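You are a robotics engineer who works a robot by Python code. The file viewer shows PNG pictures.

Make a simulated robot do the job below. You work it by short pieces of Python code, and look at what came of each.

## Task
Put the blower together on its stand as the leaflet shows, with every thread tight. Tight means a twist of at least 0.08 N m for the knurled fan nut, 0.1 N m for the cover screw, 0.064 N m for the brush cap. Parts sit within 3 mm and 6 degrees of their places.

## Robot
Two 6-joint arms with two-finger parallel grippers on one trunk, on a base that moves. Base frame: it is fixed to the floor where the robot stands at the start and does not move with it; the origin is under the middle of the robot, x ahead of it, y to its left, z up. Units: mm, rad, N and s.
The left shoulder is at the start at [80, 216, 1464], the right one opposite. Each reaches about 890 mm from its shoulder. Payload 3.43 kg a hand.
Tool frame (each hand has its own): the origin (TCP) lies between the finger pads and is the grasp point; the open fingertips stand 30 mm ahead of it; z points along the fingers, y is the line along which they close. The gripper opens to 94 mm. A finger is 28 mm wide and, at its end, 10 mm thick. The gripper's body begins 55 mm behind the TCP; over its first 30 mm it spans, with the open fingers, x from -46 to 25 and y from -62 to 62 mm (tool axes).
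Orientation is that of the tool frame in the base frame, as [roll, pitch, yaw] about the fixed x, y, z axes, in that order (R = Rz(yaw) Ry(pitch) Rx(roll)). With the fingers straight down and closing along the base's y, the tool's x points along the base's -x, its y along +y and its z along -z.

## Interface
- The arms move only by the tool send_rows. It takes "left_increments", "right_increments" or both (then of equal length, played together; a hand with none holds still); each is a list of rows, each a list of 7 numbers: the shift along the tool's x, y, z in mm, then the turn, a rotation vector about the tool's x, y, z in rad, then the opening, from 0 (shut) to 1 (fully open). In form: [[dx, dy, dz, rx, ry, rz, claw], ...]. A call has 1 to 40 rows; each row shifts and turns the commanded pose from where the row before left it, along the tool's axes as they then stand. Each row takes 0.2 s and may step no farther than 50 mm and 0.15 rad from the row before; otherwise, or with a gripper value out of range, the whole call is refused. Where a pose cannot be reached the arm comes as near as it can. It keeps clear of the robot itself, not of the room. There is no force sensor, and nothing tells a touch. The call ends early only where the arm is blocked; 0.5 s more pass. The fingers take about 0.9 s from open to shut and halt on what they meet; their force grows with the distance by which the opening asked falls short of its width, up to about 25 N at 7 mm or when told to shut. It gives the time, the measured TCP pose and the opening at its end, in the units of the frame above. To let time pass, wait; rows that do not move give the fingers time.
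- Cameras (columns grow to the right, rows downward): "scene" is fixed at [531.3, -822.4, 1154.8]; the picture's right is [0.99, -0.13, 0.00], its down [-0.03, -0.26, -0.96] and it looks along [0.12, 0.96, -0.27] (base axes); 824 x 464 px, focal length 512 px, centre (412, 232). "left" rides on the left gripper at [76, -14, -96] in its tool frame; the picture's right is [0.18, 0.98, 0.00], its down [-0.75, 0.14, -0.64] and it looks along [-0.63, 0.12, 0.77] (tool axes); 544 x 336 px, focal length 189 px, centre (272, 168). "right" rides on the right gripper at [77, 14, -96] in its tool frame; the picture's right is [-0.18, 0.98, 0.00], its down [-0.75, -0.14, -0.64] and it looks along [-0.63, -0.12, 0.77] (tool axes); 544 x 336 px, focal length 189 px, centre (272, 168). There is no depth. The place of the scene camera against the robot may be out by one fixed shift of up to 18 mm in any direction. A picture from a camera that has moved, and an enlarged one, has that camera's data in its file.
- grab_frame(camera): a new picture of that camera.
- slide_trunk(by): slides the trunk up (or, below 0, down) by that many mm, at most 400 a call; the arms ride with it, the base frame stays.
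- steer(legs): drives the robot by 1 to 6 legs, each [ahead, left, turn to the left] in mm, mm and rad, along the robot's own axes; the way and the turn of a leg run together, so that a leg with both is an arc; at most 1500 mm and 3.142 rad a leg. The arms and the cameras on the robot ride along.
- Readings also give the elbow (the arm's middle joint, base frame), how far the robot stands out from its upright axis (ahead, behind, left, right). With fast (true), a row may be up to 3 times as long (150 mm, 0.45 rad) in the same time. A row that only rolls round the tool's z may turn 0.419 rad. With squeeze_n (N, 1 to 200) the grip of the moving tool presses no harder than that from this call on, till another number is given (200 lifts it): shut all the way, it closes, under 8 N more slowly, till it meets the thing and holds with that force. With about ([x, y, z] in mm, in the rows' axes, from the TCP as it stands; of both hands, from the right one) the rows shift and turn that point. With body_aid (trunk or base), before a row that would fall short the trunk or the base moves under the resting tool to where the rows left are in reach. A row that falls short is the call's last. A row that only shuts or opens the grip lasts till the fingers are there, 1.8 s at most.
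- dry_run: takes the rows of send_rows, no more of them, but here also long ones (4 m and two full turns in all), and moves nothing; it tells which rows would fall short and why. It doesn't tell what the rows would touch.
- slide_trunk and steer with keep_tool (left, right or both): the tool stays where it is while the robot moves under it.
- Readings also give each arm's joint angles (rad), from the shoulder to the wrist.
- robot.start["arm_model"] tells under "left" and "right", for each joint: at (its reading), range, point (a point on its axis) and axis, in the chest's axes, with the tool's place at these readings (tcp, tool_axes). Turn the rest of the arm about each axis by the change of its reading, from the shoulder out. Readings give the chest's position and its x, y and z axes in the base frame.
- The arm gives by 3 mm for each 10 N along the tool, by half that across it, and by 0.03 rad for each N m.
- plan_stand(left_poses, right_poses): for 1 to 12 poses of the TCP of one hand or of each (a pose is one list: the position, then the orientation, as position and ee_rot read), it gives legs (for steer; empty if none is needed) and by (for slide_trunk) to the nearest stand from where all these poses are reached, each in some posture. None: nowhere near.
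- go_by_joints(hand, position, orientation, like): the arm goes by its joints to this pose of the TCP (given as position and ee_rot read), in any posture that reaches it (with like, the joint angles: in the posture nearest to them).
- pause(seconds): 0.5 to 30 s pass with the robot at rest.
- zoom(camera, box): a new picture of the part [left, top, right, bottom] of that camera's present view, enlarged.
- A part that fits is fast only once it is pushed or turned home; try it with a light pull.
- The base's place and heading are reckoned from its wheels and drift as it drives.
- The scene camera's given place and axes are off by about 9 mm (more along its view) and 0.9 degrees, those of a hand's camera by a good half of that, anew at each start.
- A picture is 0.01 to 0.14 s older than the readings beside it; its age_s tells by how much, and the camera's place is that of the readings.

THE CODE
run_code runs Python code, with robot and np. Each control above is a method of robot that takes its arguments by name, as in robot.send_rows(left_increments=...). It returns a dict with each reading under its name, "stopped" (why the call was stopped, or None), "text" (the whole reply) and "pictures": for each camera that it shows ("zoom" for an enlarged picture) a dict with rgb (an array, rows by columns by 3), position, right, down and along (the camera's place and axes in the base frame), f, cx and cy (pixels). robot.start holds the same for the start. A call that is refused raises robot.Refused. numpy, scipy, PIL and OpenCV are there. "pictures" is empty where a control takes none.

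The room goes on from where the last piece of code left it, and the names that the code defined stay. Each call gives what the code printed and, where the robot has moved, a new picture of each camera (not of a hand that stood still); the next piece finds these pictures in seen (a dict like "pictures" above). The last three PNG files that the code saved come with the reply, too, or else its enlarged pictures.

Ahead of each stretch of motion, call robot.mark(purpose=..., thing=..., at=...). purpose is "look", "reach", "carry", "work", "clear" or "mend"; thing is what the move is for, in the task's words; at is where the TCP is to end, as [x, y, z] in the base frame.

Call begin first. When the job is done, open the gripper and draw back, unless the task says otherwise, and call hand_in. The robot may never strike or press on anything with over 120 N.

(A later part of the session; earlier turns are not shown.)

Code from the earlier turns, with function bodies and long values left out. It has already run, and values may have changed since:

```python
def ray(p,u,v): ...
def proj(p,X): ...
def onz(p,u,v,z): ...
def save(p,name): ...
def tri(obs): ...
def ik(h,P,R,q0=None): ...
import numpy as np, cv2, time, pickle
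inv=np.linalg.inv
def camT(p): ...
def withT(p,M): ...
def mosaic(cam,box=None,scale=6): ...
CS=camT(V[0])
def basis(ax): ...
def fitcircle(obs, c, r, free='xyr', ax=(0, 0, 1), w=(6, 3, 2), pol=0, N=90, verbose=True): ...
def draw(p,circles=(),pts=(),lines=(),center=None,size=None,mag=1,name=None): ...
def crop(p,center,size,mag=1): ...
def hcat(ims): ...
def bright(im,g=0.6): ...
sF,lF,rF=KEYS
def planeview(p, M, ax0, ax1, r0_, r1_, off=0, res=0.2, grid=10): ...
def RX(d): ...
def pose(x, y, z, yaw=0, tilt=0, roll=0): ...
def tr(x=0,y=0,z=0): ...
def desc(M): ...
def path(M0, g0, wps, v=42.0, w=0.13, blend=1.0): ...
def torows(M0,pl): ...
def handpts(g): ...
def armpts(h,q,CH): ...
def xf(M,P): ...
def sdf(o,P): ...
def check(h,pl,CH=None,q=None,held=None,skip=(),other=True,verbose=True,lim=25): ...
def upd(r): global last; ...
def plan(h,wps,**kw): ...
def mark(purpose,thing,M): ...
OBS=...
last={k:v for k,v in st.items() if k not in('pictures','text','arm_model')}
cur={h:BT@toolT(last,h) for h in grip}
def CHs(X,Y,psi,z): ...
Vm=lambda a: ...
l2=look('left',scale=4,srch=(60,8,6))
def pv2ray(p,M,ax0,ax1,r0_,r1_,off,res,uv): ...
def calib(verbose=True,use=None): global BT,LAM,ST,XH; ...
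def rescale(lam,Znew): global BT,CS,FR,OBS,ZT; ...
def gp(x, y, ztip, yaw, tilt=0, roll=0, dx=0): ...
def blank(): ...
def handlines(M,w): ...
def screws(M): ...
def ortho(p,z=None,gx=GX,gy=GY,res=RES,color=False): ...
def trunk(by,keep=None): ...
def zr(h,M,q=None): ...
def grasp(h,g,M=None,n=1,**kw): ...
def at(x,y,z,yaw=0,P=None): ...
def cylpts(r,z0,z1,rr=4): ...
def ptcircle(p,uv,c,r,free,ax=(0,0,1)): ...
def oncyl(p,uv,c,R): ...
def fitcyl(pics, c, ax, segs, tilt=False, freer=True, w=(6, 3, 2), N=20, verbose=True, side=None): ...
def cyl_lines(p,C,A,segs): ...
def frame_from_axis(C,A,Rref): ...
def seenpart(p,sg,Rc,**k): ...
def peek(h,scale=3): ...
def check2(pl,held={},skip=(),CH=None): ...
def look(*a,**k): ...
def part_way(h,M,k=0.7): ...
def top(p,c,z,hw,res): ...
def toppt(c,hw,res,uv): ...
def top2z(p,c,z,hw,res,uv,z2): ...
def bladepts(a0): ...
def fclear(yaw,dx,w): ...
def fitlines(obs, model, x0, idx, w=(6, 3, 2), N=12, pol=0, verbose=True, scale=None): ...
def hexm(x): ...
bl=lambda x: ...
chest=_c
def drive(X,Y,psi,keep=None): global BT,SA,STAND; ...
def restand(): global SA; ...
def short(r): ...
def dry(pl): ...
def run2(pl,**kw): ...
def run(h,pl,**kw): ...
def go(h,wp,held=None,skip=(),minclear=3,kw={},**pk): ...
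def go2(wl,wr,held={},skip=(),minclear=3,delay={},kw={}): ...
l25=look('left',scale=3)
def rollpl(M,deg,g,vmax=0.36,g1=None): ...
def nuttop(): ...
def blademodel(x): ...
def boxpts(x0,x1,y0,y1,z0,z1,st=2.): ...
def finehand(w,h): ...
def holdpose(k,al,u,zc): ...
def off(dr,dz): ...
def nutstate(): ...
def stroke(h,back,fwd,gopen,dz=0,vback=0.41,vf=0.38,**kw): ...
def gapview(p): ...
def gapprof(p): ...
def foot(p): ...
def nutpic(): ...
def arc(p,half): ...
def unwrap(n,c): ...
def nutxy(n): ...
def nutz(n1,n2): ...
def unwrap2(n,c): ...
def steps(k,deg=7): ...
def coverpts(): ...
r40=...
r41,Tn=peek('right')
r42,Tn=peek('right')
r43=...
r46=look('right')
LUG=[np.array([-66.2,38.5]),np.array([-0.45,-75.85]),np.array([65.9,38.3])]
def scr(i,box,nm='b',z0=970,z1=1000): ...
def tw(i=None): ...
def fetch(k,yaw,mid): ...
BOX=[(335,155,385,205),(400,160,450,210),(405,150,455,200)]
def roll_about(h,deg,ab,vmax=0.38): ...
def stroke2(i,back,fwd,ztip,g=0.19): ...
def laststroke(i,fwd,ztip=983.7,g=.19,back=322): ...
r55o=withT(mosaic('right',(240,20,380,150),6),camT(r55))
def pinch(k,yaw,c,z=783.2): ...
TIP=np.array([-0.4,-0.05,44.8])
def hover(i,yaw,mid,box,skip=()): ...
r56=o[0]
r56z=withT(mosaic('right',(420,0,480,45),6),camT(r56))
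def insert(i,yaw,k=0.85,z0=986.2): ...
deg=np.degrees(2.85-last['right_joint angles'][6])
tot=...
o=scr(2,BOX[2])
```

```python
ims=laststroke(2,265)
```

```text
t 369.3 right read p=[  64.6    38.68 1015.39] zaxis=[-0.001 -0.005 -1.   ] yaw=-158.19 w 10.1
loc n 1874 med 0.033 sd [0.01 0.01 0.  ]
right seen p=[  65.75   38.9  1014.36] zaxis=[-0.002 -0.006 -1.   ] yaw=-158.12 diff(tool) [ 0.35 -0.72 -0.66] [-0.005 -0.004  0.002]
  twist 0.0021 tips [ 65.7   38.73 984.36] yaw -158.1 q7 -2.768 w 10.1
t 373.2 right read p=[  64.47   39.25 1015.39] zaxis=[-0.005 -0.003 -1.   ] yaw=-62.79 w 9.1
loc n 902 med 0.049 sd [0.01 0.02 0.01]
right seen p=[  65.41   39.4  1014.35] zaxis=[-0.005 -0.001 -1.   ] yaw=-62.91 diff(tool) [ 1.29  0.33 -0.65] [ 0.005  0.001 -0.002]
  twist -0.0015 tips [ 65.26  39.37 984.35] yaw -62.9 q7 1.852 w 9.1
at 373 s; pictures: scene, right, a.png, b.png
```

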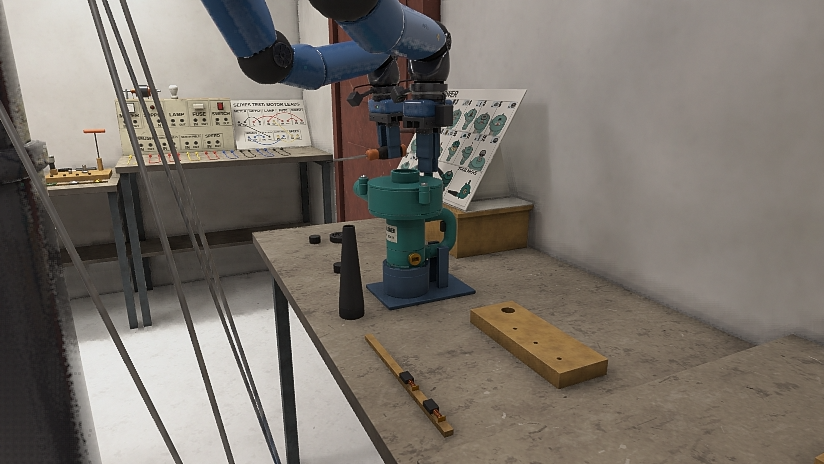

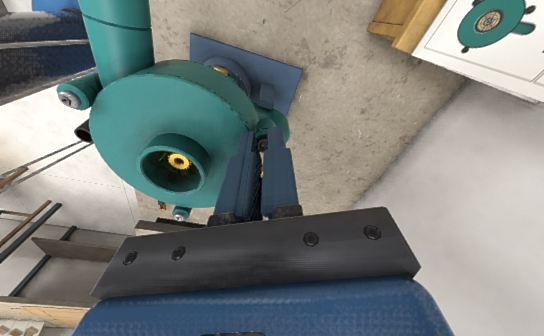

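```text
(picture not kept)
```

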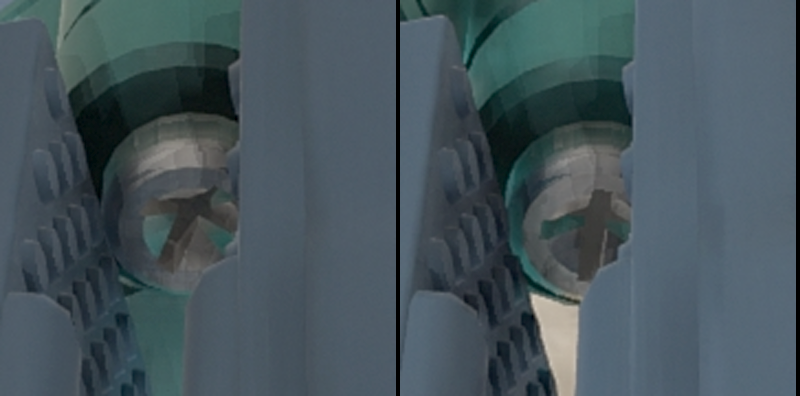

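```python
mark('clear','cover screw',cur['right'])
r=run('right',[(cur['right'],.22)]);im=tw()
r57,Tn=peek('right');r57z=withT(mosaic('right',(245,125,285,165),6),camT(r57))
r57b=withT(mosaic('right',(45,75,95,120),6),camT(r57));r57c=withT(mosaic('right',(160,195,200,228),6),camT(r57))
OBS['lug3']=('c',*LUG[2],8.9,950,987.3)
l40=look('left');l40z=withT(mosaic('left',(270,0,340,110),6),camT(l40))
sd=withT(mosaic('scene',(325,135,415,175),6),CS)
save(hcat([bright(top(r57z,LUG[2],987.3,8,0.03),.7),bright(top(r57b,LUG[0],987.3,8,0.03),.7),bright(top(r57c,LUG[1],987.3,8,0.03),.7)]),'c')
save(hcat([cv2.resize(sd['rgb'],None,fx=2,fy=2,interpolation=cv2.INTER_CUBIC),crop(r40,(1400,690),(160,120),4)['rgb']]),'b')
```

```text
t 375.0 right read p=[  66.49   39.65 1014.99] zaxis=[ 0.002 -0.006 -1.   ] yaw=-62.96 w 21.0
loc n 810 med 0.047 sd [0.01 0.02 0.01]
right seen p=[  65.57   39.11 1015.48] zaxis=[ 0.002 -0.005 -1.   ] yaw=-62.91 diff(tool) [ 0.96  0.34 -1.78] [ 0.001 -0.006 -0.002]
  twist -0.0015 tips [ 65.63  38.95 985.48] yaw -62.9 q7 1.855 w 21.0
loc n 809 med 0.046 sd [0.01 0.02 0.01]
right seen p=[  65.57   39.11 1015.49] zaxis=[ 0.002 -0.005 -1.   ] yaw=-62.91 diff(tool) [ 0.96  0.34 -1.79] [ 0.001 -0.006 -0.002]
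loc n 933 med 0.032 sd [0.01 0.01 0.01]
left seen p=[  95.97  300.61 1009.88] zaxis=[ 0.076  0.007 -0.997] yaw=4.71 diff(tool) [ 0.77 -0.46 -0.84] [ 0.    -0.001 -0.   ]
at 375 s; pictures: scene, right, a.png, c.png, b.png
```

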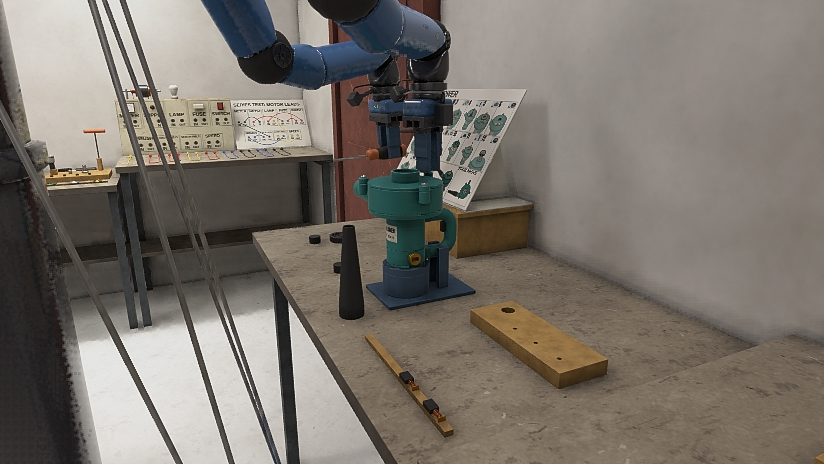

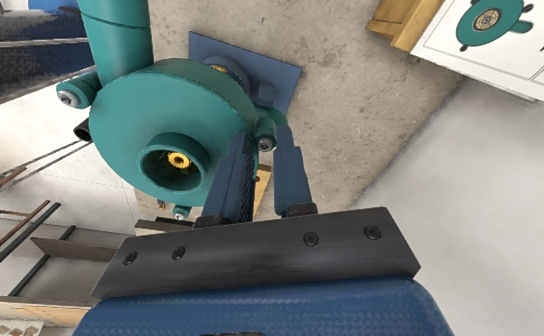

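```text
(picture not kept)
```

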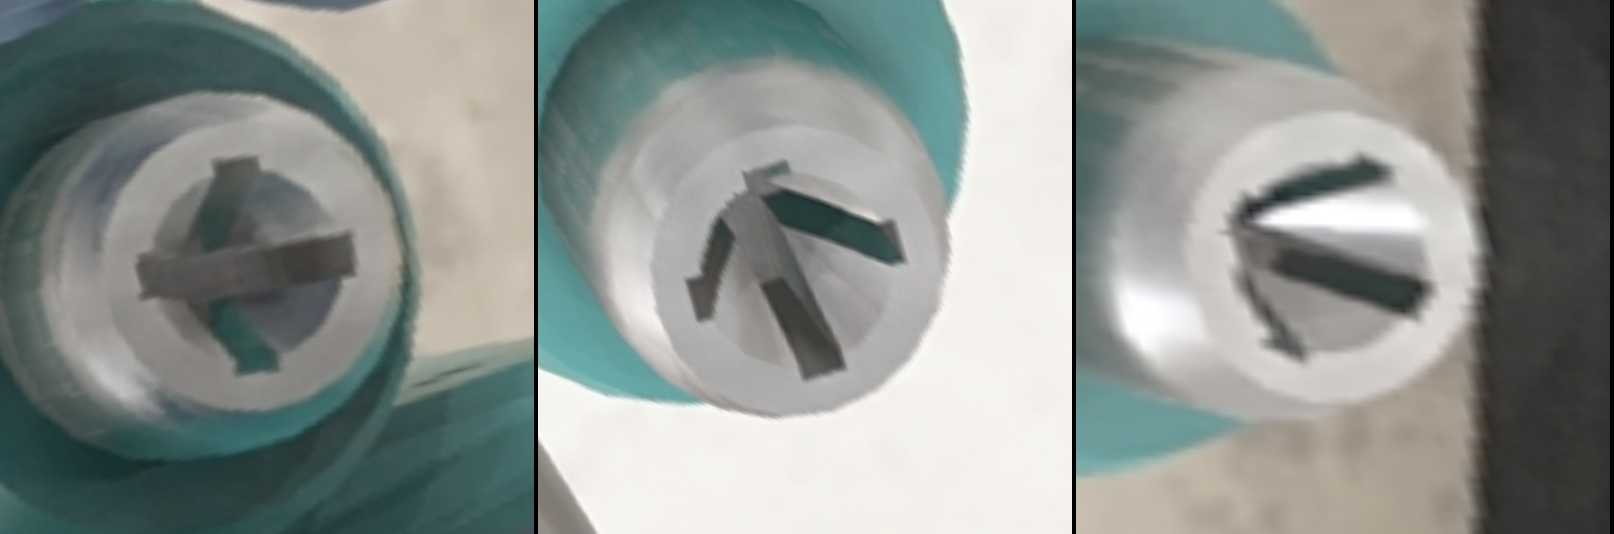

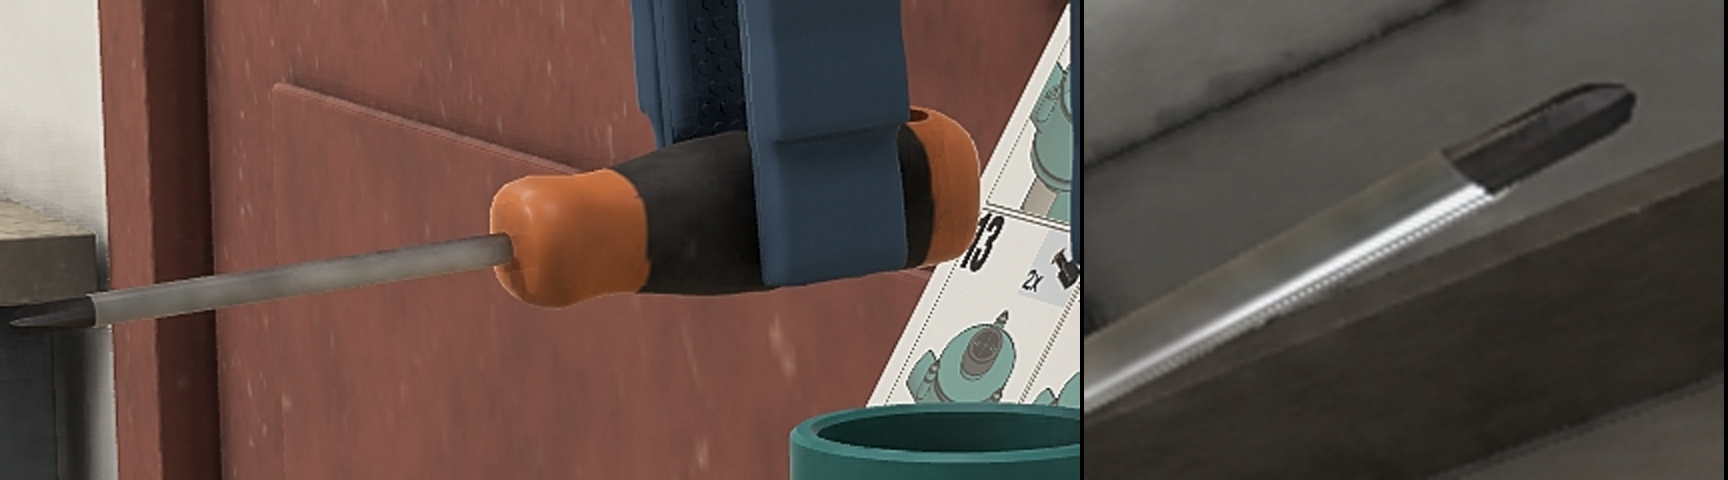

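```python
REC=[15.5,64.6,6.7];SCR=[np.array([-66.15,38.65]),np.array([-0.5,-75.7]),np.array([65.7,38.7])]
c40=crop(r40,(1400,690),(160,120),4)
tipw=tri([(sd,(9/2,323/2)),(c40,(1634-1084,92))]);print(tipw)
tipw=np.array(tipw[0] if isinstance(tipw,tuple) else tipw)
Lh=cur['left'];print(xf(inv(Lh),tipw))
ax=-Lh[:3,0]
C,A,rr=fitcyl([sd,l40z,r40,r41],tipw,ax,[(20,95,3.0)],tilt=True,w=(6,4,2),N=40)
print(xf(inv(Lh),C),Lh[:3,:3].T@A)
L=cyl_lines(sd,C,A,[(0,100,rr[0])])
save(hcat([draw(sd,lines=L,mag=2),draw(l40z,lines=cyl_lines(l40z,C,A,[(40,100,rr[0])])),draw(r41,lines=cyl_lines(r41,C,A,[(0,100,rr[0])]),center=(1400,720),size=(200,120),mag=2)]),'b')
print(robot.start['arm_model']['left']['range'])
```

```text
(array([-64.27 , 290.245, 980.308]), array([0.523, 0.523]))
[162.346   2.784  17.192]
cyl [-64.32 291.12 980.04] [0.995 0.081 0.064] [3.06] n 234 med 0.41
[162.346   3.661  17.462] [-1.    -0.001  0.013]
[[-1.8675, 1.8675], [-1.15192, 2.16421], [0.0, 0.0], [0.03491, 2.56563], [-2.86234, 2.86234], [-2.00713, 2.00713], [-3.00197, 3.00197]]
at 375 s; pictures: b.png
```

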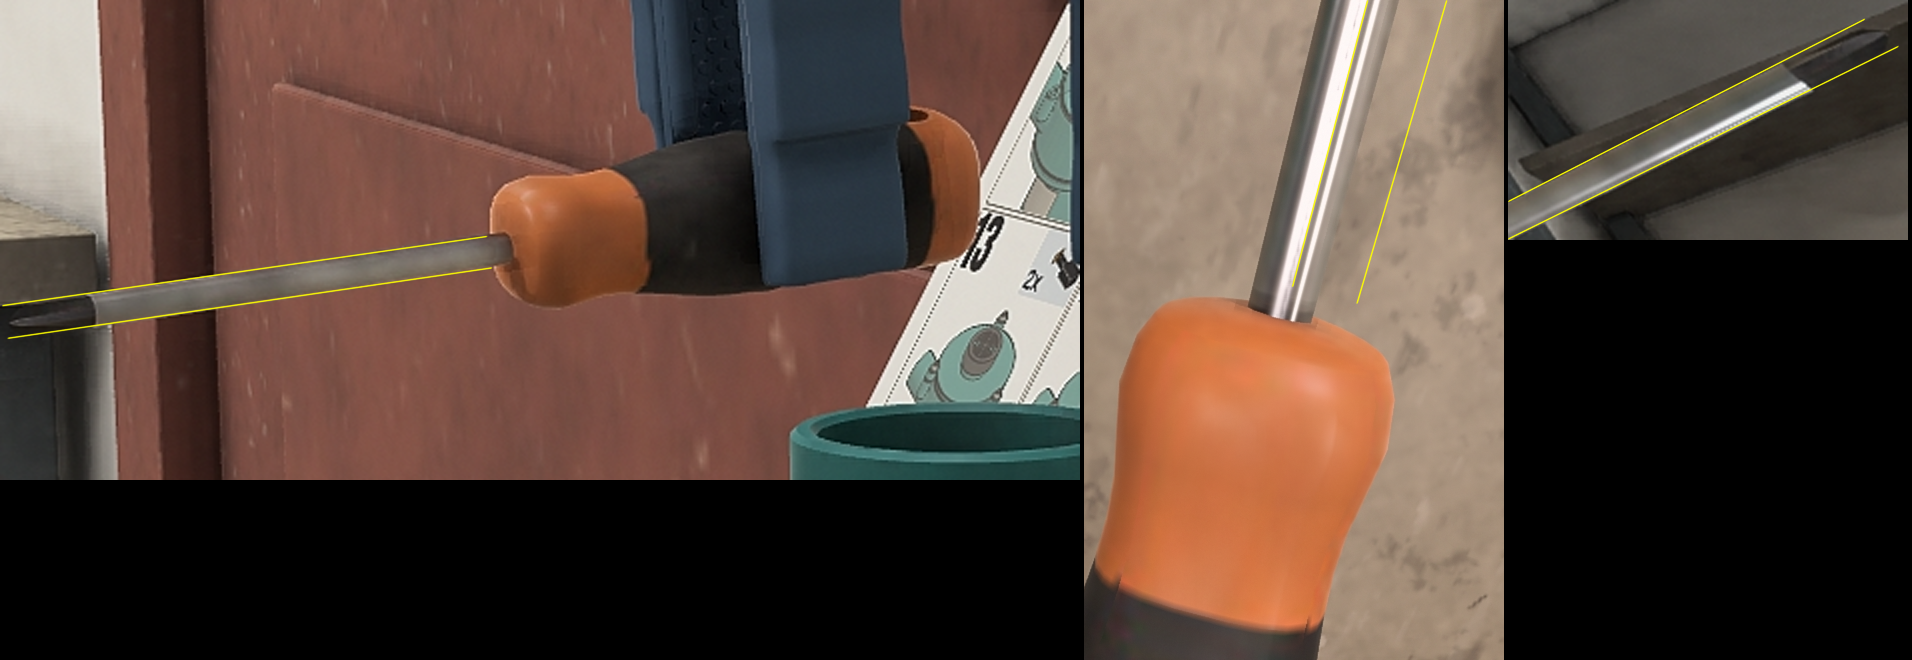

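```python
C,A,rr=fitcyl([sd,l40z],xf(Lh,np.array([162.5,0,17.5])),Lh[:3,:3]@np.array([-1,0,.013]),[(20,95,3.0)],tilt=True,freer=False,w=(3,2),N=40)
print(xf(inv(Lh),C),Lh[:3,:3].T@A)
DT=np.array([162.5,0,17.5]);DTILT=90.75
def dpose(P,z,yaw): return pose(P[0],P[1],z,yaw,DTILT)@tr(*(-DT))
CHn=chest()
for i in range(3):
    print('screw',i,SCR[i],REC[i])
    for yaw in range(30,-171,-15):
        L=inv(CHn)@dpose(SCR[i],986,yaw);sols=[]
        for q0 in ([0.3,0.3,0,1.5,1.5,1.2,-1.5],[0.3,0.3,0,1.5,-1.5,-1.2,1.5],[0.3,0.3,0,1.5,1.5,-1.2,-1.5],[0.3,0.3,0,1.5,-1.5,1.2,1.5],[0.3,0.3,0,1.5,0,-1,0]):
            q,e=ik('left',L[:3,3],L[:3,:3],np.array(q0))
            if e<.5 and not any(np.abs(q-s).max()<.05 for s in sols): sols.append(q)
        print(yaw,[list(s[[0,1,3,4,5,6]].round(2)) for s in sols].__repr__().replace('np.float64','').replace('(','').replace(')',''))
```

```text
cyl [-64.19 287.23 980.63] [0.995 0.082 0.064] [3.] n 97 med 0.36
[162.492  -0.223  16.85 ] [-1.    -0.     0.013]
screw 0 [-66.15  38.65] 15.5
30 [[-0.91, -0.5, 2.11, 1.56, 1.42, -1.6], [-0.91, -0.5, 2.11, -1.58, -1.42, 1.54]]
15 [[-0.77, -0.66, 2.18, 1.52, 1.03, -1.5], [-0.78, -0.66, 2.18, -1.62, -1.03, 1.64]]
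0 [[-0.32, -0.77, 2.22, 1.16, 0.34, -1.14], [-0.32, -0.77, 2.22, -1.98, -0.34, 2.0]]
-15 [[0.34, -0.75, 2.21, -1.4, 0.63, 1.37], [0.35, -0.75, 2.21, 1.74, -0.63, -1.77]]
-30 [[0.66, -0.61, 2.16, 1.59, -1.19, -1.6], [0.66, -0.61, 2.16, -1.55, 1.19, 1.54]]
-45 [[0.73, -0.44, 2.07, 1.58, -1.53, -1.51], [0.73, -0.44, 2.07, -1.56, 1.53, 1.63]]
-60 [[0.71, -0.28, 1.96, 1.61, -1.77, -1.46], [0.71, -0.28, 1.95, -1.54, 1.77, 1.68]]
-75 [[0.65, -0.12, 1.82, 1.64, -1.97, -1.43], [0.65, -0.12, 1.82, -1.5, 1.96, 1.71]]
-90 []
-105 []
-120 []
-135 []
-150 []
-165 []
screw 1 [ -0.5 -75.7] 64.6
30 [[-0.98, -0.14, 1.83, 1.57, 1.48, -1.69], [-0.98, -0.14, 1.83, -1.57, -1.49, 1.45]]
15 [[-0.92, -0.29, 1.97, 1.6, 1.17, -1.68], [-0.93, -0.29, 1.97, -1.54, -1.18, 1.46]]
0 [[-0.78, -0.43, 2.06, 1.62, 0.77, -1.65], [-0.78, -0.43, 2.06, -1.52, -0.77, 1.49]]
-15 [[-0.5, -0.51, 2.11, 1.64, 0.23, -1.65], [-0.5, -0.51, 2.11, -1.5, -0.23, 1.5]]
-30 [[-0.17, -0.5, 2.11, 1.52, -0.37, -1.51], [-0.17, -0.5, 2.11, -1.63, 0.37, 1.63]]
-45 [[0.08, -0.4, 2.05, 1.53, -0.88, -1.49], [0.08, -0.4, 2.04, -1.61, 0.88, 1.66]]
-60 [[0.2, -0.26, 1.94, 1.55, -1.26, -1.46], [0.2, -0.26, 1.94, -1.59, 1.26, 1.68]]
-75 [[0.23, -0.1, 1.79, 1.58, -1.55, -1.45], [0.23, -0.1, 1.79, -1.56, 1.55, 1.69]]
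-90 [[0.21, 0.06, 1.62, 1.61, -1.79, -1.46], [0.21, 0.06, 1.62, -1.53, 1.79, 1.69]]
-105 [[0.17, 0.22, 1.42, 1.62, -2.01, -1.49], [0.17, 0.22, 1.42, -1.53, 2.01, 1.65]]
-120 []
-135 []
-150 []
-165 []
screw 2 [65.7 38.7] 6.7
30 [[-0.53, -0.22, 1.9, 1.62, 1.04, -1.7], [-0.53, -0.22, 1.9, -1.52, -1.04, 1.44]]
15 [[-0.38, -0.34, 2.0, 1.68, 0.63, -1.71], [-0.38, -0.34, 2.0, -1.47, -0.63, 1.43]]
0 [[-0.13, -0.4, 2.04, 2.05, 0.13, -2.05], [-0.13, -0.4, 2.04, -1.1, -0.13, 1.09]]
-15 [[0.14, -0.37, 2.03, 1.42, -0.42, -1.4], [0.14, -0.37, 2.03, -1.73, 0.42, 1.75]]
-30 [[0.33, -0.28, 1.95, 1.5, -0.87, -1.44], [0.33, -0.28, 1.95, -1.64, 0.87, 1.7]]
-45 [[0.44, -0.13, 1.83, 1.54, -1.23, -1.44], [0.44, -0.13, 1.83, -1.6, 1.23, 1.7]]
-60 [[0.47, 0.02, 1.66, 1.58, -1.53, -1.46], [0.47, 0.02, 1.66, -1.56, 1.53, 1.69]]
-75 [[0.46, 0.19, 1.46, 1.6, -1.78, -1.49], [0.46, 0.19, 1.46, -1.54, 1.78, 1.65]]
-90 [[0.42, 0.36, 1.22, 1.59, -2.0, -1.56], [0.42, 0.36, 1.22, -1.55, 2.0, 1.58]]
-105 []
-120 []
-135 []
-150 []
-165 []
at 375 s; pictures: none, as the robot has not moved
```

```python
names=[k for k,v in globals().items() if isinstance(v,dict) and 'rgb' in v and 'position' in v]
tip0=np.array([-58,288.5,766.]);tip1=np.array([-58,287.7,981.])
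out=[]
for k in names:
    p=globals()[k]
    for nm,t in (('table',tip0),('air',tip1)):
        dep=(t-p['position'])@p['along']
        if dep>20:
            uv=proj(p,t);H_,W_=p['rgb'].shape[:2]
            if 0<uv[0]<W_ and 0<uv[1]<H_: out.append((round(dep/p['f'],3),k,nm))
print(sorted(out)[:40])
```

```text
[(np.float64(0.105), 'c40', 'air'), (np.float64(0.185), 'l2', 'air'), (np.float64(0.23), 'l0', 'air'), (np.float64(0.23), 'lF', 'air'), (np.float64(0.306), 'l3', 'air'), (np.float64(0.36), 'r6', 'air'), (np.float64(0.364), 'r25', 'air'), (np.float64(0.374), 'GL2', 'air'), (np.float64(0.374), 'g', 'air'), (np.float64(0.374), 'sF', 'air'), (np.float64(0.374), 'sd', 'air'), (np.float64(0.375), 'r19', 'air'), (np.float64(0.376), 'r18', 'air'), (np.float64(0.376), 'r20', 'air'), (np.float64(0.378), 'r28', 'air'), (np.float64(0.382), 'l10', 'table'), (np.float64(0.382), 'r17', 'air'), (np.float64(0.384), 'l9', 'table'), (np.float64(0.394), 'G1', 'table'), (np.float64(0.394), 's1', 'table'), (np.float64(0.394), 'sF', 'table'), (np.float64(0.4), 'r41', 'air'), (np.float64(0.4), 'r42', 'air'), (np.float64(0.406), 'l2', 'table'), (np.float64(0.411), 'r5', 'air'), (np.float64(0.419), 'r40', 'air'), (np.float64(0.426), 'l28', 'air'), (np.float64(0.426), 'r7', 'air'), (np.float64(0.429), 'l27', 'air'), (np.float64(0.434), 'r21', 'air'), (np.float64(0.438), 'l26', 'air'), (np.float64(0.44), 'r16', 'air'), (np.float64(0.45), 'l0', 'table'), (np.float64(0.45), 'lF', 'table'), (np.float64(0.455), 'l34', 'table'), (np.float64(0.457), 'r35', 'table'), (np.float64(0.467), 'r34', 'table'), (np.float64(0.49), 'r33', 'table'), (np.float64(0.507), 'p1', 'table'), (np.float64(0.509), 'l29', 'table')]
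at 375 s; pictures: none, as the robot has not moved
```

```python
ims=[]
for k,t in (('l10',tip0),('l9',tip0),('l2',tip0),('lF',tip0),('sF',tip0)):
    p=globals()[k];ims.append(bright(crop(p,t+[4,0,0],(90,90),4)['rgb'],.7))
a=hcat(ims);ims=[]
for k,t in (('sd',tip1),('r40',tip1),('r41',tip1),('r42',tip1)):
    p=globals()[k];ims.append(bright(crop(p,t+[4,0,0],(90,90),4)['rgb'],.5))
b=hcat(ims);b=np.pad(b,((0,0),(0,a.shape[1]-b.shape[1]),(0,0)))
save(np.vstack([a,b]),'a')
for k in ('l10','l9','l2','lF','r40'): print(k,globals()[k]['position'].round(0))
```

```text
l10 [-229.  214.  898.]
l9 [-231.  212.  897.]
l2 [-125.  263. 1104.]
lF [-191.  230. 1104.]
r40 [ -69.  -43. 1119.]
at 375 s; pictures: a.png
```

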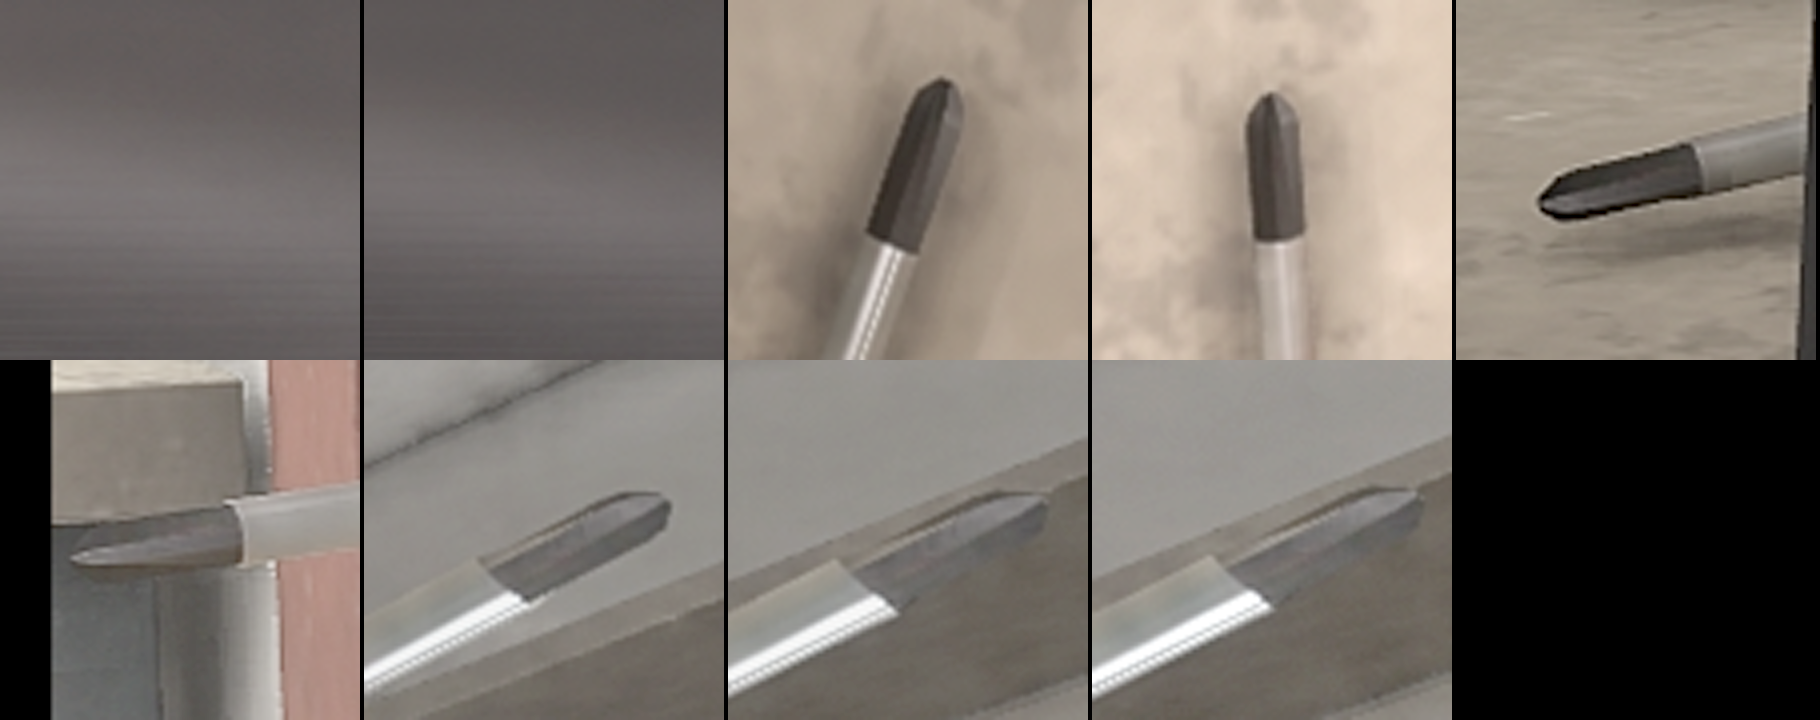

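```python
sbr=withT(mosaic('scene',(390,362,455,428),6),CS)
sho=withT(mosaic('scene',(392,240,437,280),6),CS)
save(hcat([cv2.resize(bright(sbr['rgb'],.7),None,fx=2.2,fy=2.2,interpolation=cv2.INTER_CUBIC),cv2.resize(bright(sho['rgb'],.7),None,fx=3.2,fy=3.2,interpolation=cv2.INTER_CUBIC)]),'a')
save(hcat([bright(crop(r43,(-132,-297,772),(260,260),3)['rgb'],.7),bright(crop(r46,(-132,-297,772),(260,260),3)['rgb'],.7)]),'b')
def best(t,n=12):
    out=[]
    for k,p in globals().items():
        if isinstance(p,dict) and 'rgb' in p and 'position' in p:
            dep=(t-p['position'])@p['along']
            if dep>20:
                uv=proj(p,np.array(t,float));H_,W_=p['rgb'].shape[:2]
                if 0<uv[0]<W_ and 0<uv[1]<H_: out.append((round(float(np.linalg.norm(t-p['position'])/p['f']),3),k,tuple(int(a) for a in p['position'])))
    return sorted(out)[:n]
print(best(np.array([-132,-300,772.]),25))
```

```text
[(0.225, 'r22', (-211, -192, 937)), (0.226, 's2', (-380, -830, 1143)), (0.226, 'sF', (-380, -830, 1143)), (0.226, 'sbr', (-380, -830, 1143)), (0.316, 'r23', (-207, -192, 893)), (0.317, 'r24', (-208, -191, 893)), (0.426, 'r1', (-201, -298, 1086)), (0.445, 'r44', (77, -331, 909)), (0.446, 'r45', (78, -331, 909)), (0.458, 'r43', (76, -330, 922)), (0.48, 'r46', (78, -330, 942)), (0.504, 'l25', (-178, -50, 903)), (0.506, 'l24', (-179, -49, 903)), (0.55, 'r0', (-329, -126, 1094)), (0.55, 'rF', (-329, -126, 1094)), (0.697, 'l22', (-177, -48, 1074)), (0.699, 'l23', (-177, -47, 1074)), (0.756, 'l8', (-75, 7, 1065)), (0.76, 'l13', (-75, 6, 1069)), (0.76, 'l14', (-75, 6, 1069)), (0.762, 'l7', (-74, 8, 1070)), (0.782, 'l12', (-74, 9, 1085)), (0.783, 'l6', (-76, 7, 1087)), (0.798, 'l21', (-75, 15, 1091)), (0.807, 'l19', (-78, 7, 1107))]
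at 375 s; pictures: a.png, b.png
```

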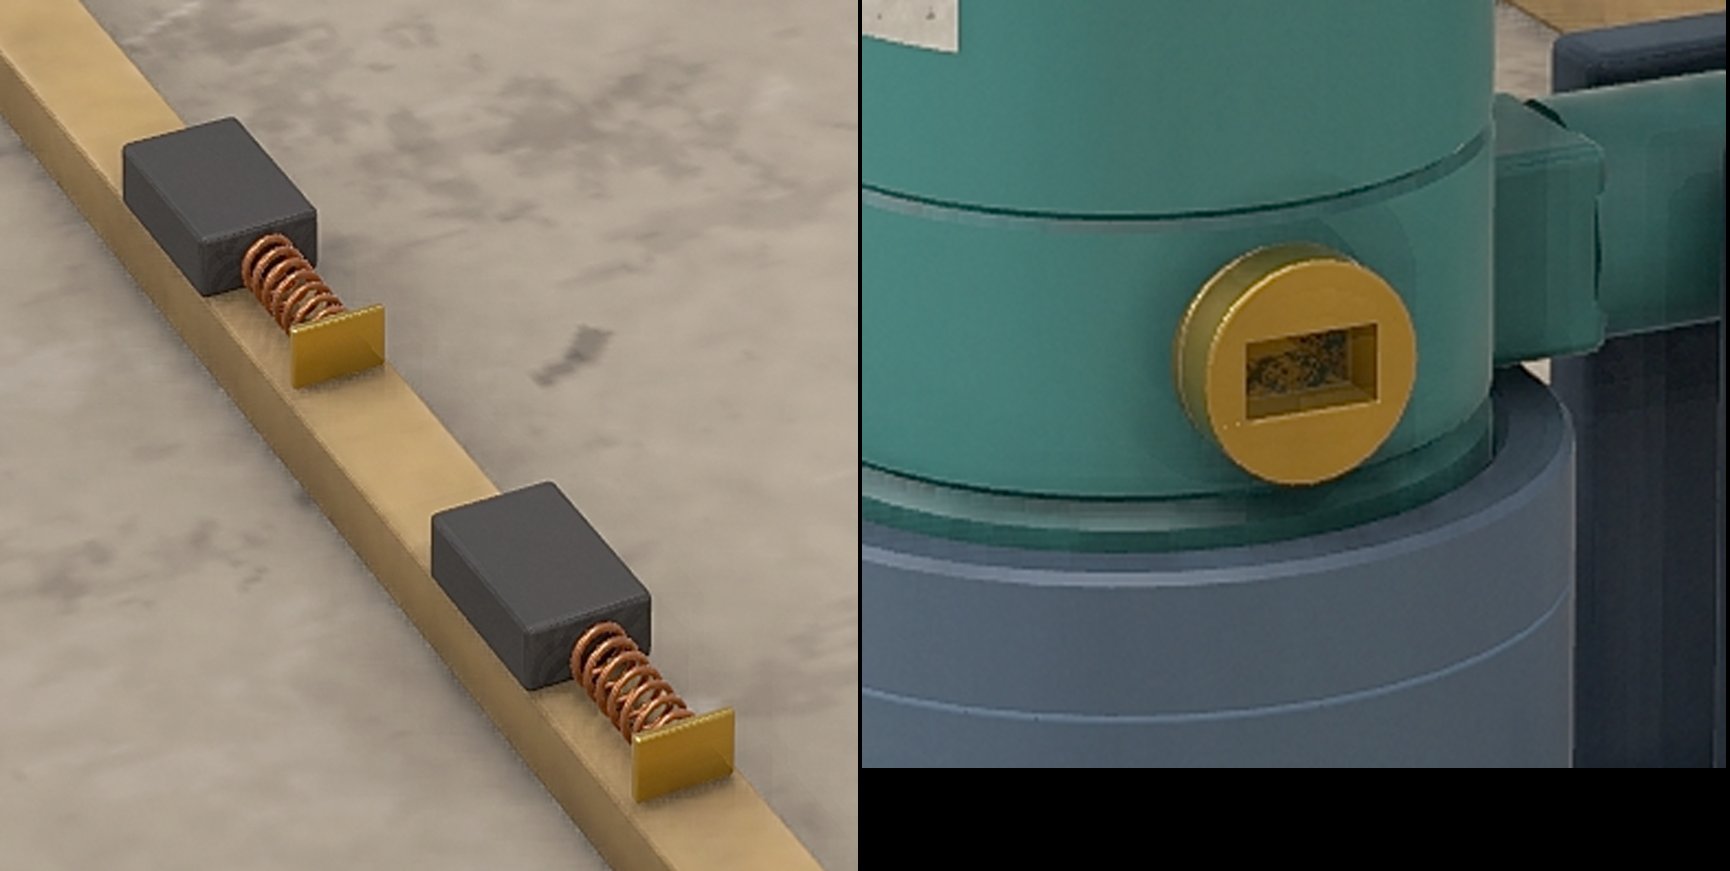

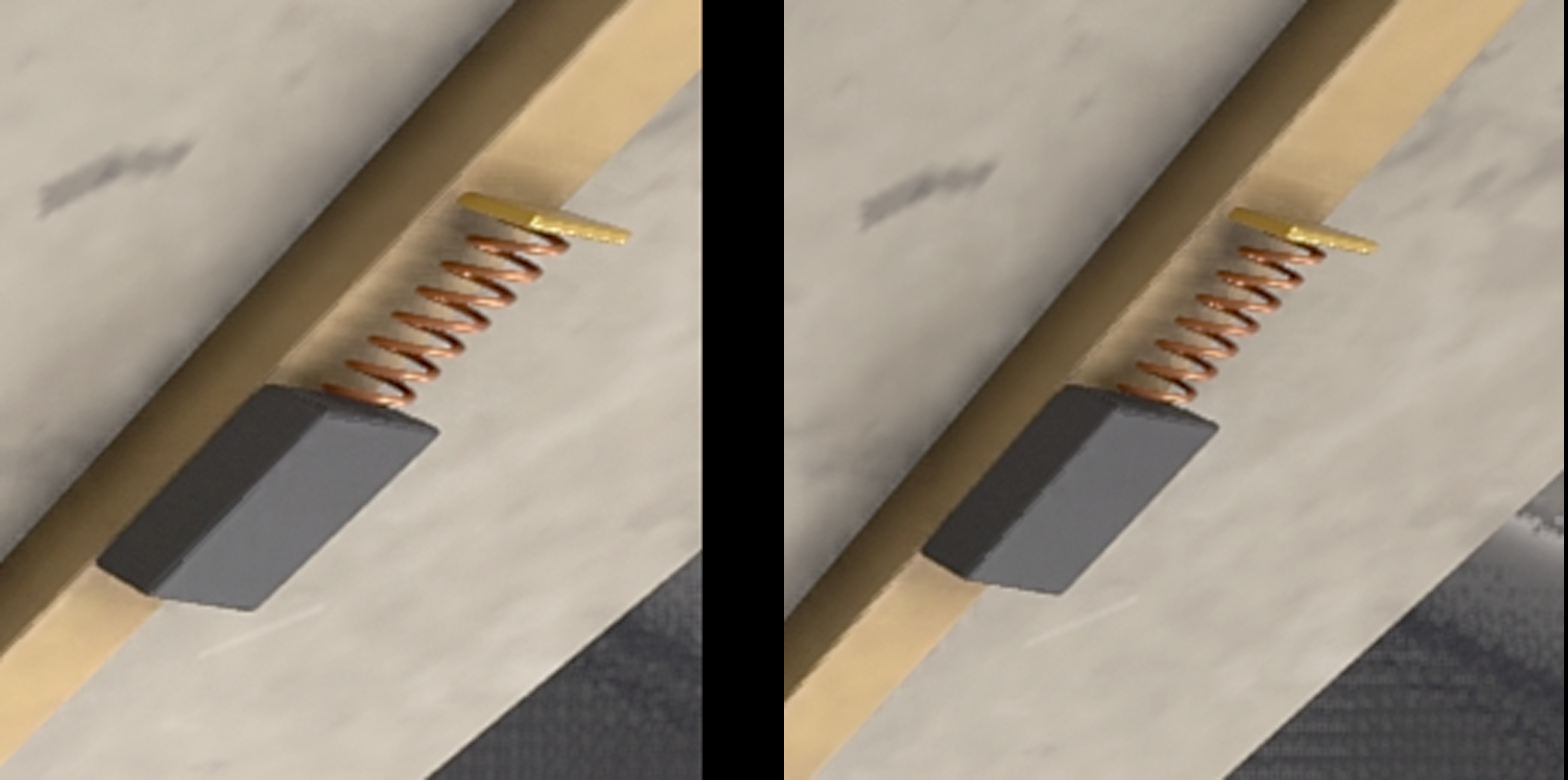

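```python
c43=crop(r43,(-132,-297,772),(260,260),3);k=2.2
for nm,a,b in (('front -X',(123,148),(255,610)),('front +X',(235,118),(150,595)),('rear +X',(317,210),(328,400)),('rear -X',(202,240),(440,432)),('plate -X',(291,329),(630,238)),('plate +X',(384,305),(533,222))):
    print(nm,tri([(sbr,(a[0]/k,a[1]/k)),(c43,b)]))
for nm,a in (('B front -X',(431,515)),('B front +X',(551,481)),('B rear +X',(651,596)),('B rear -X',(524,633)),('B plate -X',(633,737)),('B plate +X',(735,708))):
    print(nm,onz(sbr,a[0]/k,a[1]/k,775.3).round(2))
print('bottom',onz(sbr,203/k,294/k,768).round(2),onz(sbr,527/k,689/k,768).round(2))
print(best(np.array([0,-46,840.]),14));print(best(np.array([0,46,840.]),24))
```

```text
front -X (array([-136.943, -275.741,  774.534]), array([0.048, 0.048]))
front +X (array([-124.486, -275.757,  774.778]), array([0.099, 0.099]))
rear +X (array([-124.229, -295.551,  774.546]), array([0.581, 0.581]))
rear -X (array([-136.846, -294.884,  774.652]), array([0.079, 0.079]))
plate -X (array([-135.619, -312.788,  774.723]), array([0.06, 0.06]))
plate +X (array([-125.689, -312.73 ,  774.711]), array([0.07, 0.07]))
B front -X [-137.35 -346.43  775.3 ]
B front +X [-124.92 -346.45  775.3 ]
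B rear +X [-124.94 -366.05  775.3 ]
B rear -X [-137.81 -365.99  775.3 ]
B plate -X [-136.06 -383.38  775.3 ]
B plate +X [-126.03 -383.62  775.3 ]
bottom [-136.39 -293.94  768.  ] [-136.55 -364.27  768.  ]
[(0.25, 'zb', (71, 24, 1105)), (0.287, 'r55o', (-84, 118, 1108)), (0.301, 'G1', (-380, -830, 1143)), (0.301, 's1', (-380, -830, 1143)), (0.301, 'sF', (-380, -830, 1143)), (0.301, 'sho', (-380, -830, 1143)), (0.335, 'l25', (-178, -50, 903)), (0.336, 'l24', (-179, -49, 903)), (0.379, 'r19', (-95, -56, 1032)), (0.379, 'r20', (-95, -57, 1031)), (0.381, 'r18', (-95, -56, 1034)), (0.39, 'r6', (-91, -53, 1041)), (0.399, 'r17', (-95, -55, 1044)), (0.402, 'r11', (-72, -37, 1055))]
[(0.243, 'zb', (71, 24, 1105)), (0.256, 'r55o', (-84, 118, 1108)), (0.26, 'zh', (-72, -35, 1113)), (0.327, 'G1', (-380, -830, 1143)), (0.327, 's1', (-380, -830, 1143)), (0.327, 'sF', (-380, -830, 1143)), (0.327, 'sho', (-380, -830, 1143)), (0.417, 'r35', (-56, -16, 1061)), (0.42, 'r19', (-95, -56, 1032)), (0.42, 'r20', (-95, -57, 1031)), (0.422, 'r18', (-95, -56, 1034)), (0.424, 'l8', (-75, 7, 1065)), (0.427, 'r12', (-72, -37, 1055)), (0.428, 'r11', (-72, -37, 1055)), (0.428, 'r6', (-91, -53, 1041)), (0.432, 'l13', (-75, 6, 1069)), (0.432, 'l14', (-75, 6, 1069)), (0.432, 'l7', (-74, 8, 1070)), (0.436, 'r34', (-58, -16, 1072)), (0.437, 'r17', (-95, -55, 1044)), (0.442, 'r27', (-72, -35, 1065)), (0.449, 'r10', (-73, -35, 1070)), (0.453, 'r26', (-73, -35, 1072)), (0.457, 'l12', (-74, 9, 1085))]
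at 375 s; pictures: none, as the robot has not moved
```

```python
I4=np.eye(4)
ims=[planeview(l25,I4,1,2,(-25,-60),(860,820),off=0,res=0.07,grid=5),planeview(sho,I4,0,2,(-18,18),(860,820),off=-46,res=0.07,grid=5),bright(crop(r57,(0,46,840),(150,150),4)['rgb'],.7)]
save(hcat(ims),'a')
ims=[bright(crop(l2,(0,46,840),(150,150),4)['rgb'],.7),bright(crop(r55o,(-47,100,951),(600,600),1)['rgb'],.7),bright(crop(l2,(-47,100,951),(500,500),1.2)['rgb'],.7)]
save(hcat(ims),'b')
```

```text
at 375 s; pictures: a.png, b.png
```

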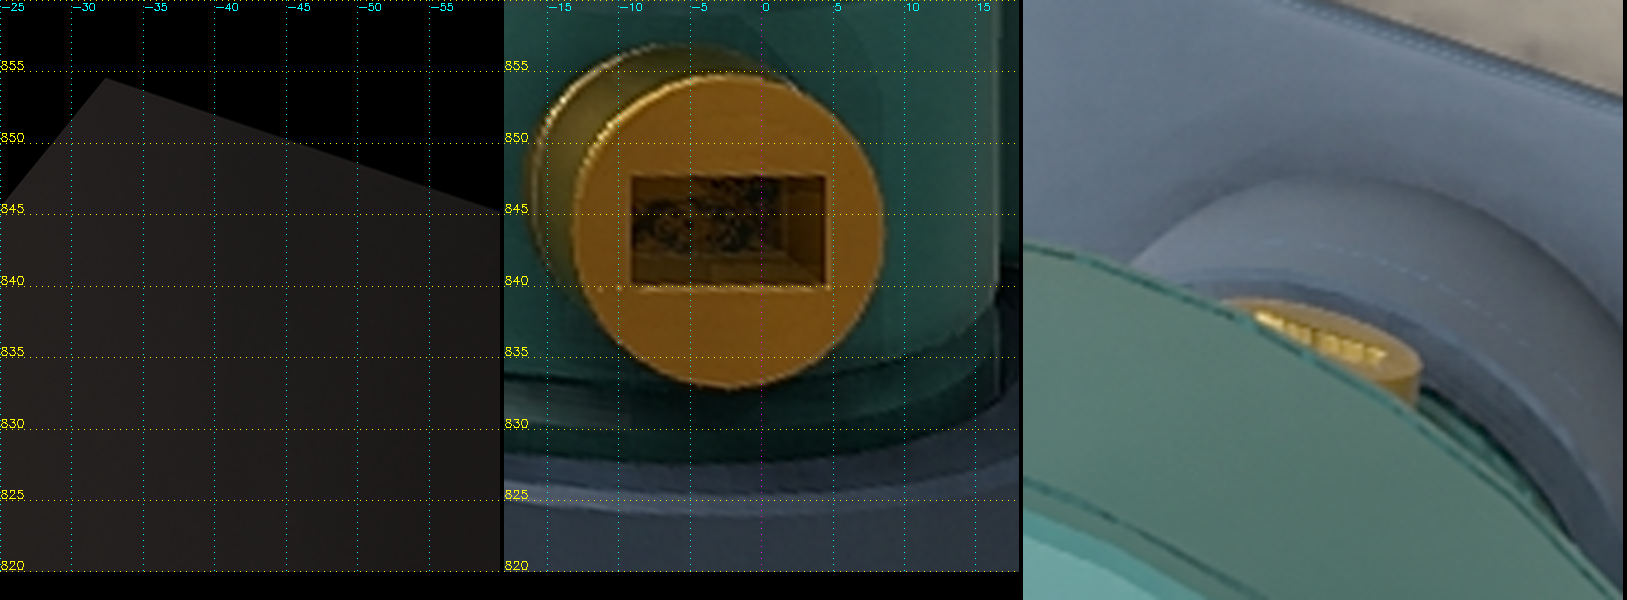

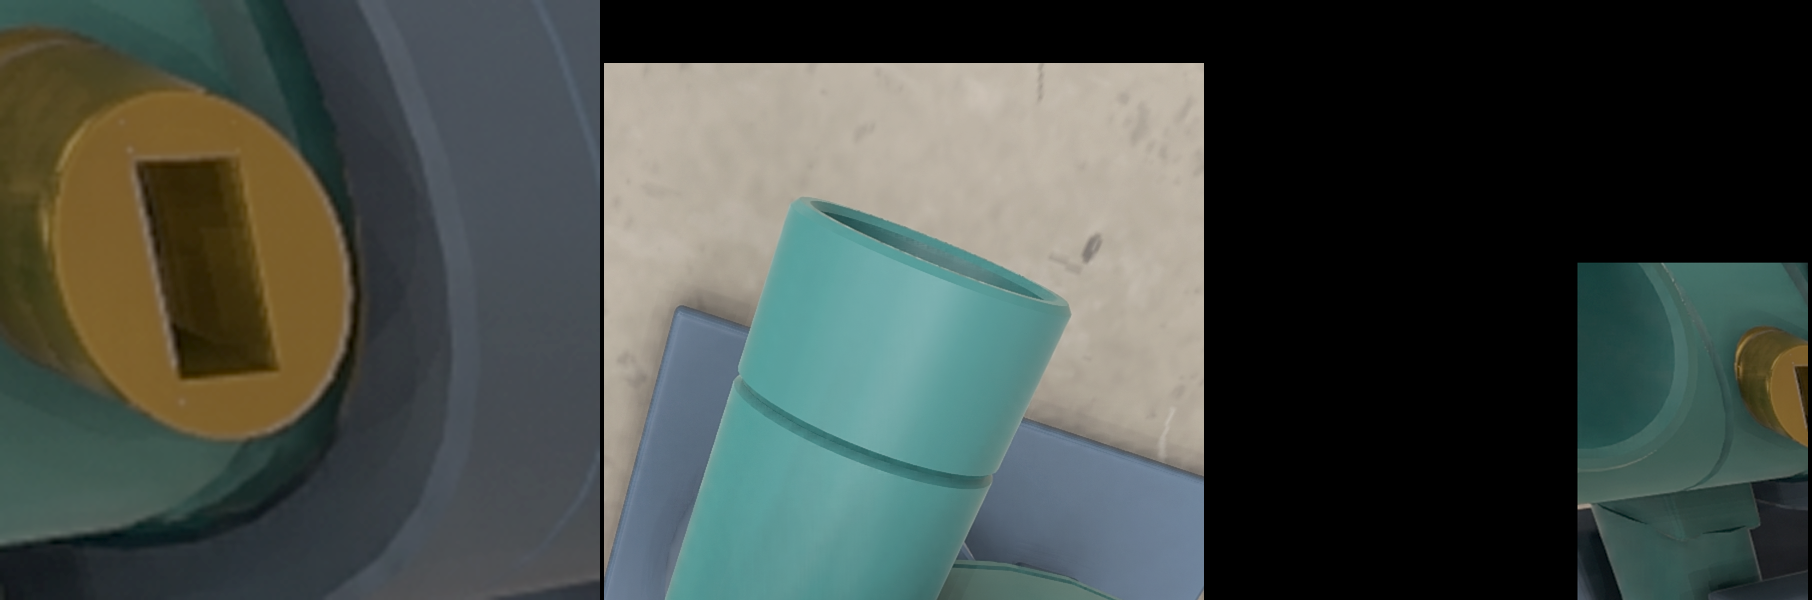

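```python
print(basis((0,1,0)))
cl=crop(l2,(0,46,840),(150,150),4)
cc=np.mean([[134,159],[240,156],[280,370],[181,380]],0)
def ony(p,u,v,y):
    d=ray(p,u,v);return p['position']+d*(y-p['position'][1])/d[1]
for y in (41,42,43,44): print(y,ony(cl,*cc,y).round(2),ony(sho,(1246+1378-2*862)/2/3.2,(341+323+422+402)/4/3.2,-y).round(2))
hP=fitcircle([(l2,(-60,200)),(r57,(-10,150))],(-0.2,42.3,842.2),10.9,'xyzr',ax=(0,1,0),w=(4,3,2))
hM=fitcircle([(sho,(-60,160))],(-0.25,-41.8,842.2),10.9,'yzr',ax=(0,1,0),w=(4,3,2))
a=draw(l2,[(hP[:3],hP[3],(0,1,0))],center=hP[:3],size=140,mag=4);b=draw(r57,[(hP[:3],hP[3],(0,1,0))],center=hP[:3],size=140,mag=4);c=draw(sho,[(hM[:3],hM[3],(0,1,0))],center=hM[:3],size=110,mag=5)
save(hcat([bright(a),bright(b),bright(c)]),'a')
print(best(np.array([-47,108,951.]),20))
oc=(-47,108,951)
save(hcat([draw(r55o,[(oc,20,(0,1,0))],center=oc,size=500,mag=1),draw(lF,[(oc,20,(0,1,0))],center=oc,size=300,mag=1.7),draw(r42,[(oc,20,(0,1,0))],center=oc,size=250,mag=2)]),'b')
```

```text
(array([1., 0., 0.]), array([ 0.,  0., -1.]), array([0., 1., 0.]))
41 [  0.19  41.   840.74] [  0.1  -41.   841.96]
42 [ -0.37  42.   841.93] [ -0.38 -42.   842.35]
43 [ -0.94  43.   843.11] [ -0.86 -43.   842.73]
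44 [ -1.51  44.   844.3 ] [ -1.34 -44.   843.11]
circle [ -0.67  42.98 843.06  11.03] n 177 med 0.18
circle [ -0.25 -41.68 842.19  11.03] n 90 med 0.09
[(0.143, 'r55o', (-84, 118, 1108)), (0.273, 'l8', (-75, 7, 1065)), (0.278, 'l7', (-74, 8, 1070)), (0.28, 'l13', (-75, 6, 1069)), (0.28, 'l14', (-75, 6, 1069)), (0.286, 'r55', (-84, 118, 1108)), (0.294, 'r35', (-56, -16, 1061)), (0.298, 'l12', (-74, 9, 1085)), (0.3, 'l21', (-75, 15, 1091)), (0.303, 'l6', (-76, 7, 1087)), (0.305, 'l2', (-125, 262, 1103)), (0.307, 'r34', (-58, -16, 1072)), (0.318, 'l20', (-76, 15, 1103)), (0.319, 'r11', (-72, -37, 1055)), (0.319, 'r12', (-72, -37, 1055)), (0.321, 'l0', (-191, 229, 1103)), (0.321, 'lF', (-191, 229, 1103)), (0.327, 'r27', (-72, -35, 1065)), (0.329, 'r33', (-57, -16, 1089)), (0.33, 'G1', (-380, -830, 1143))]
at 375 s; pictures: a.png, b.png
```

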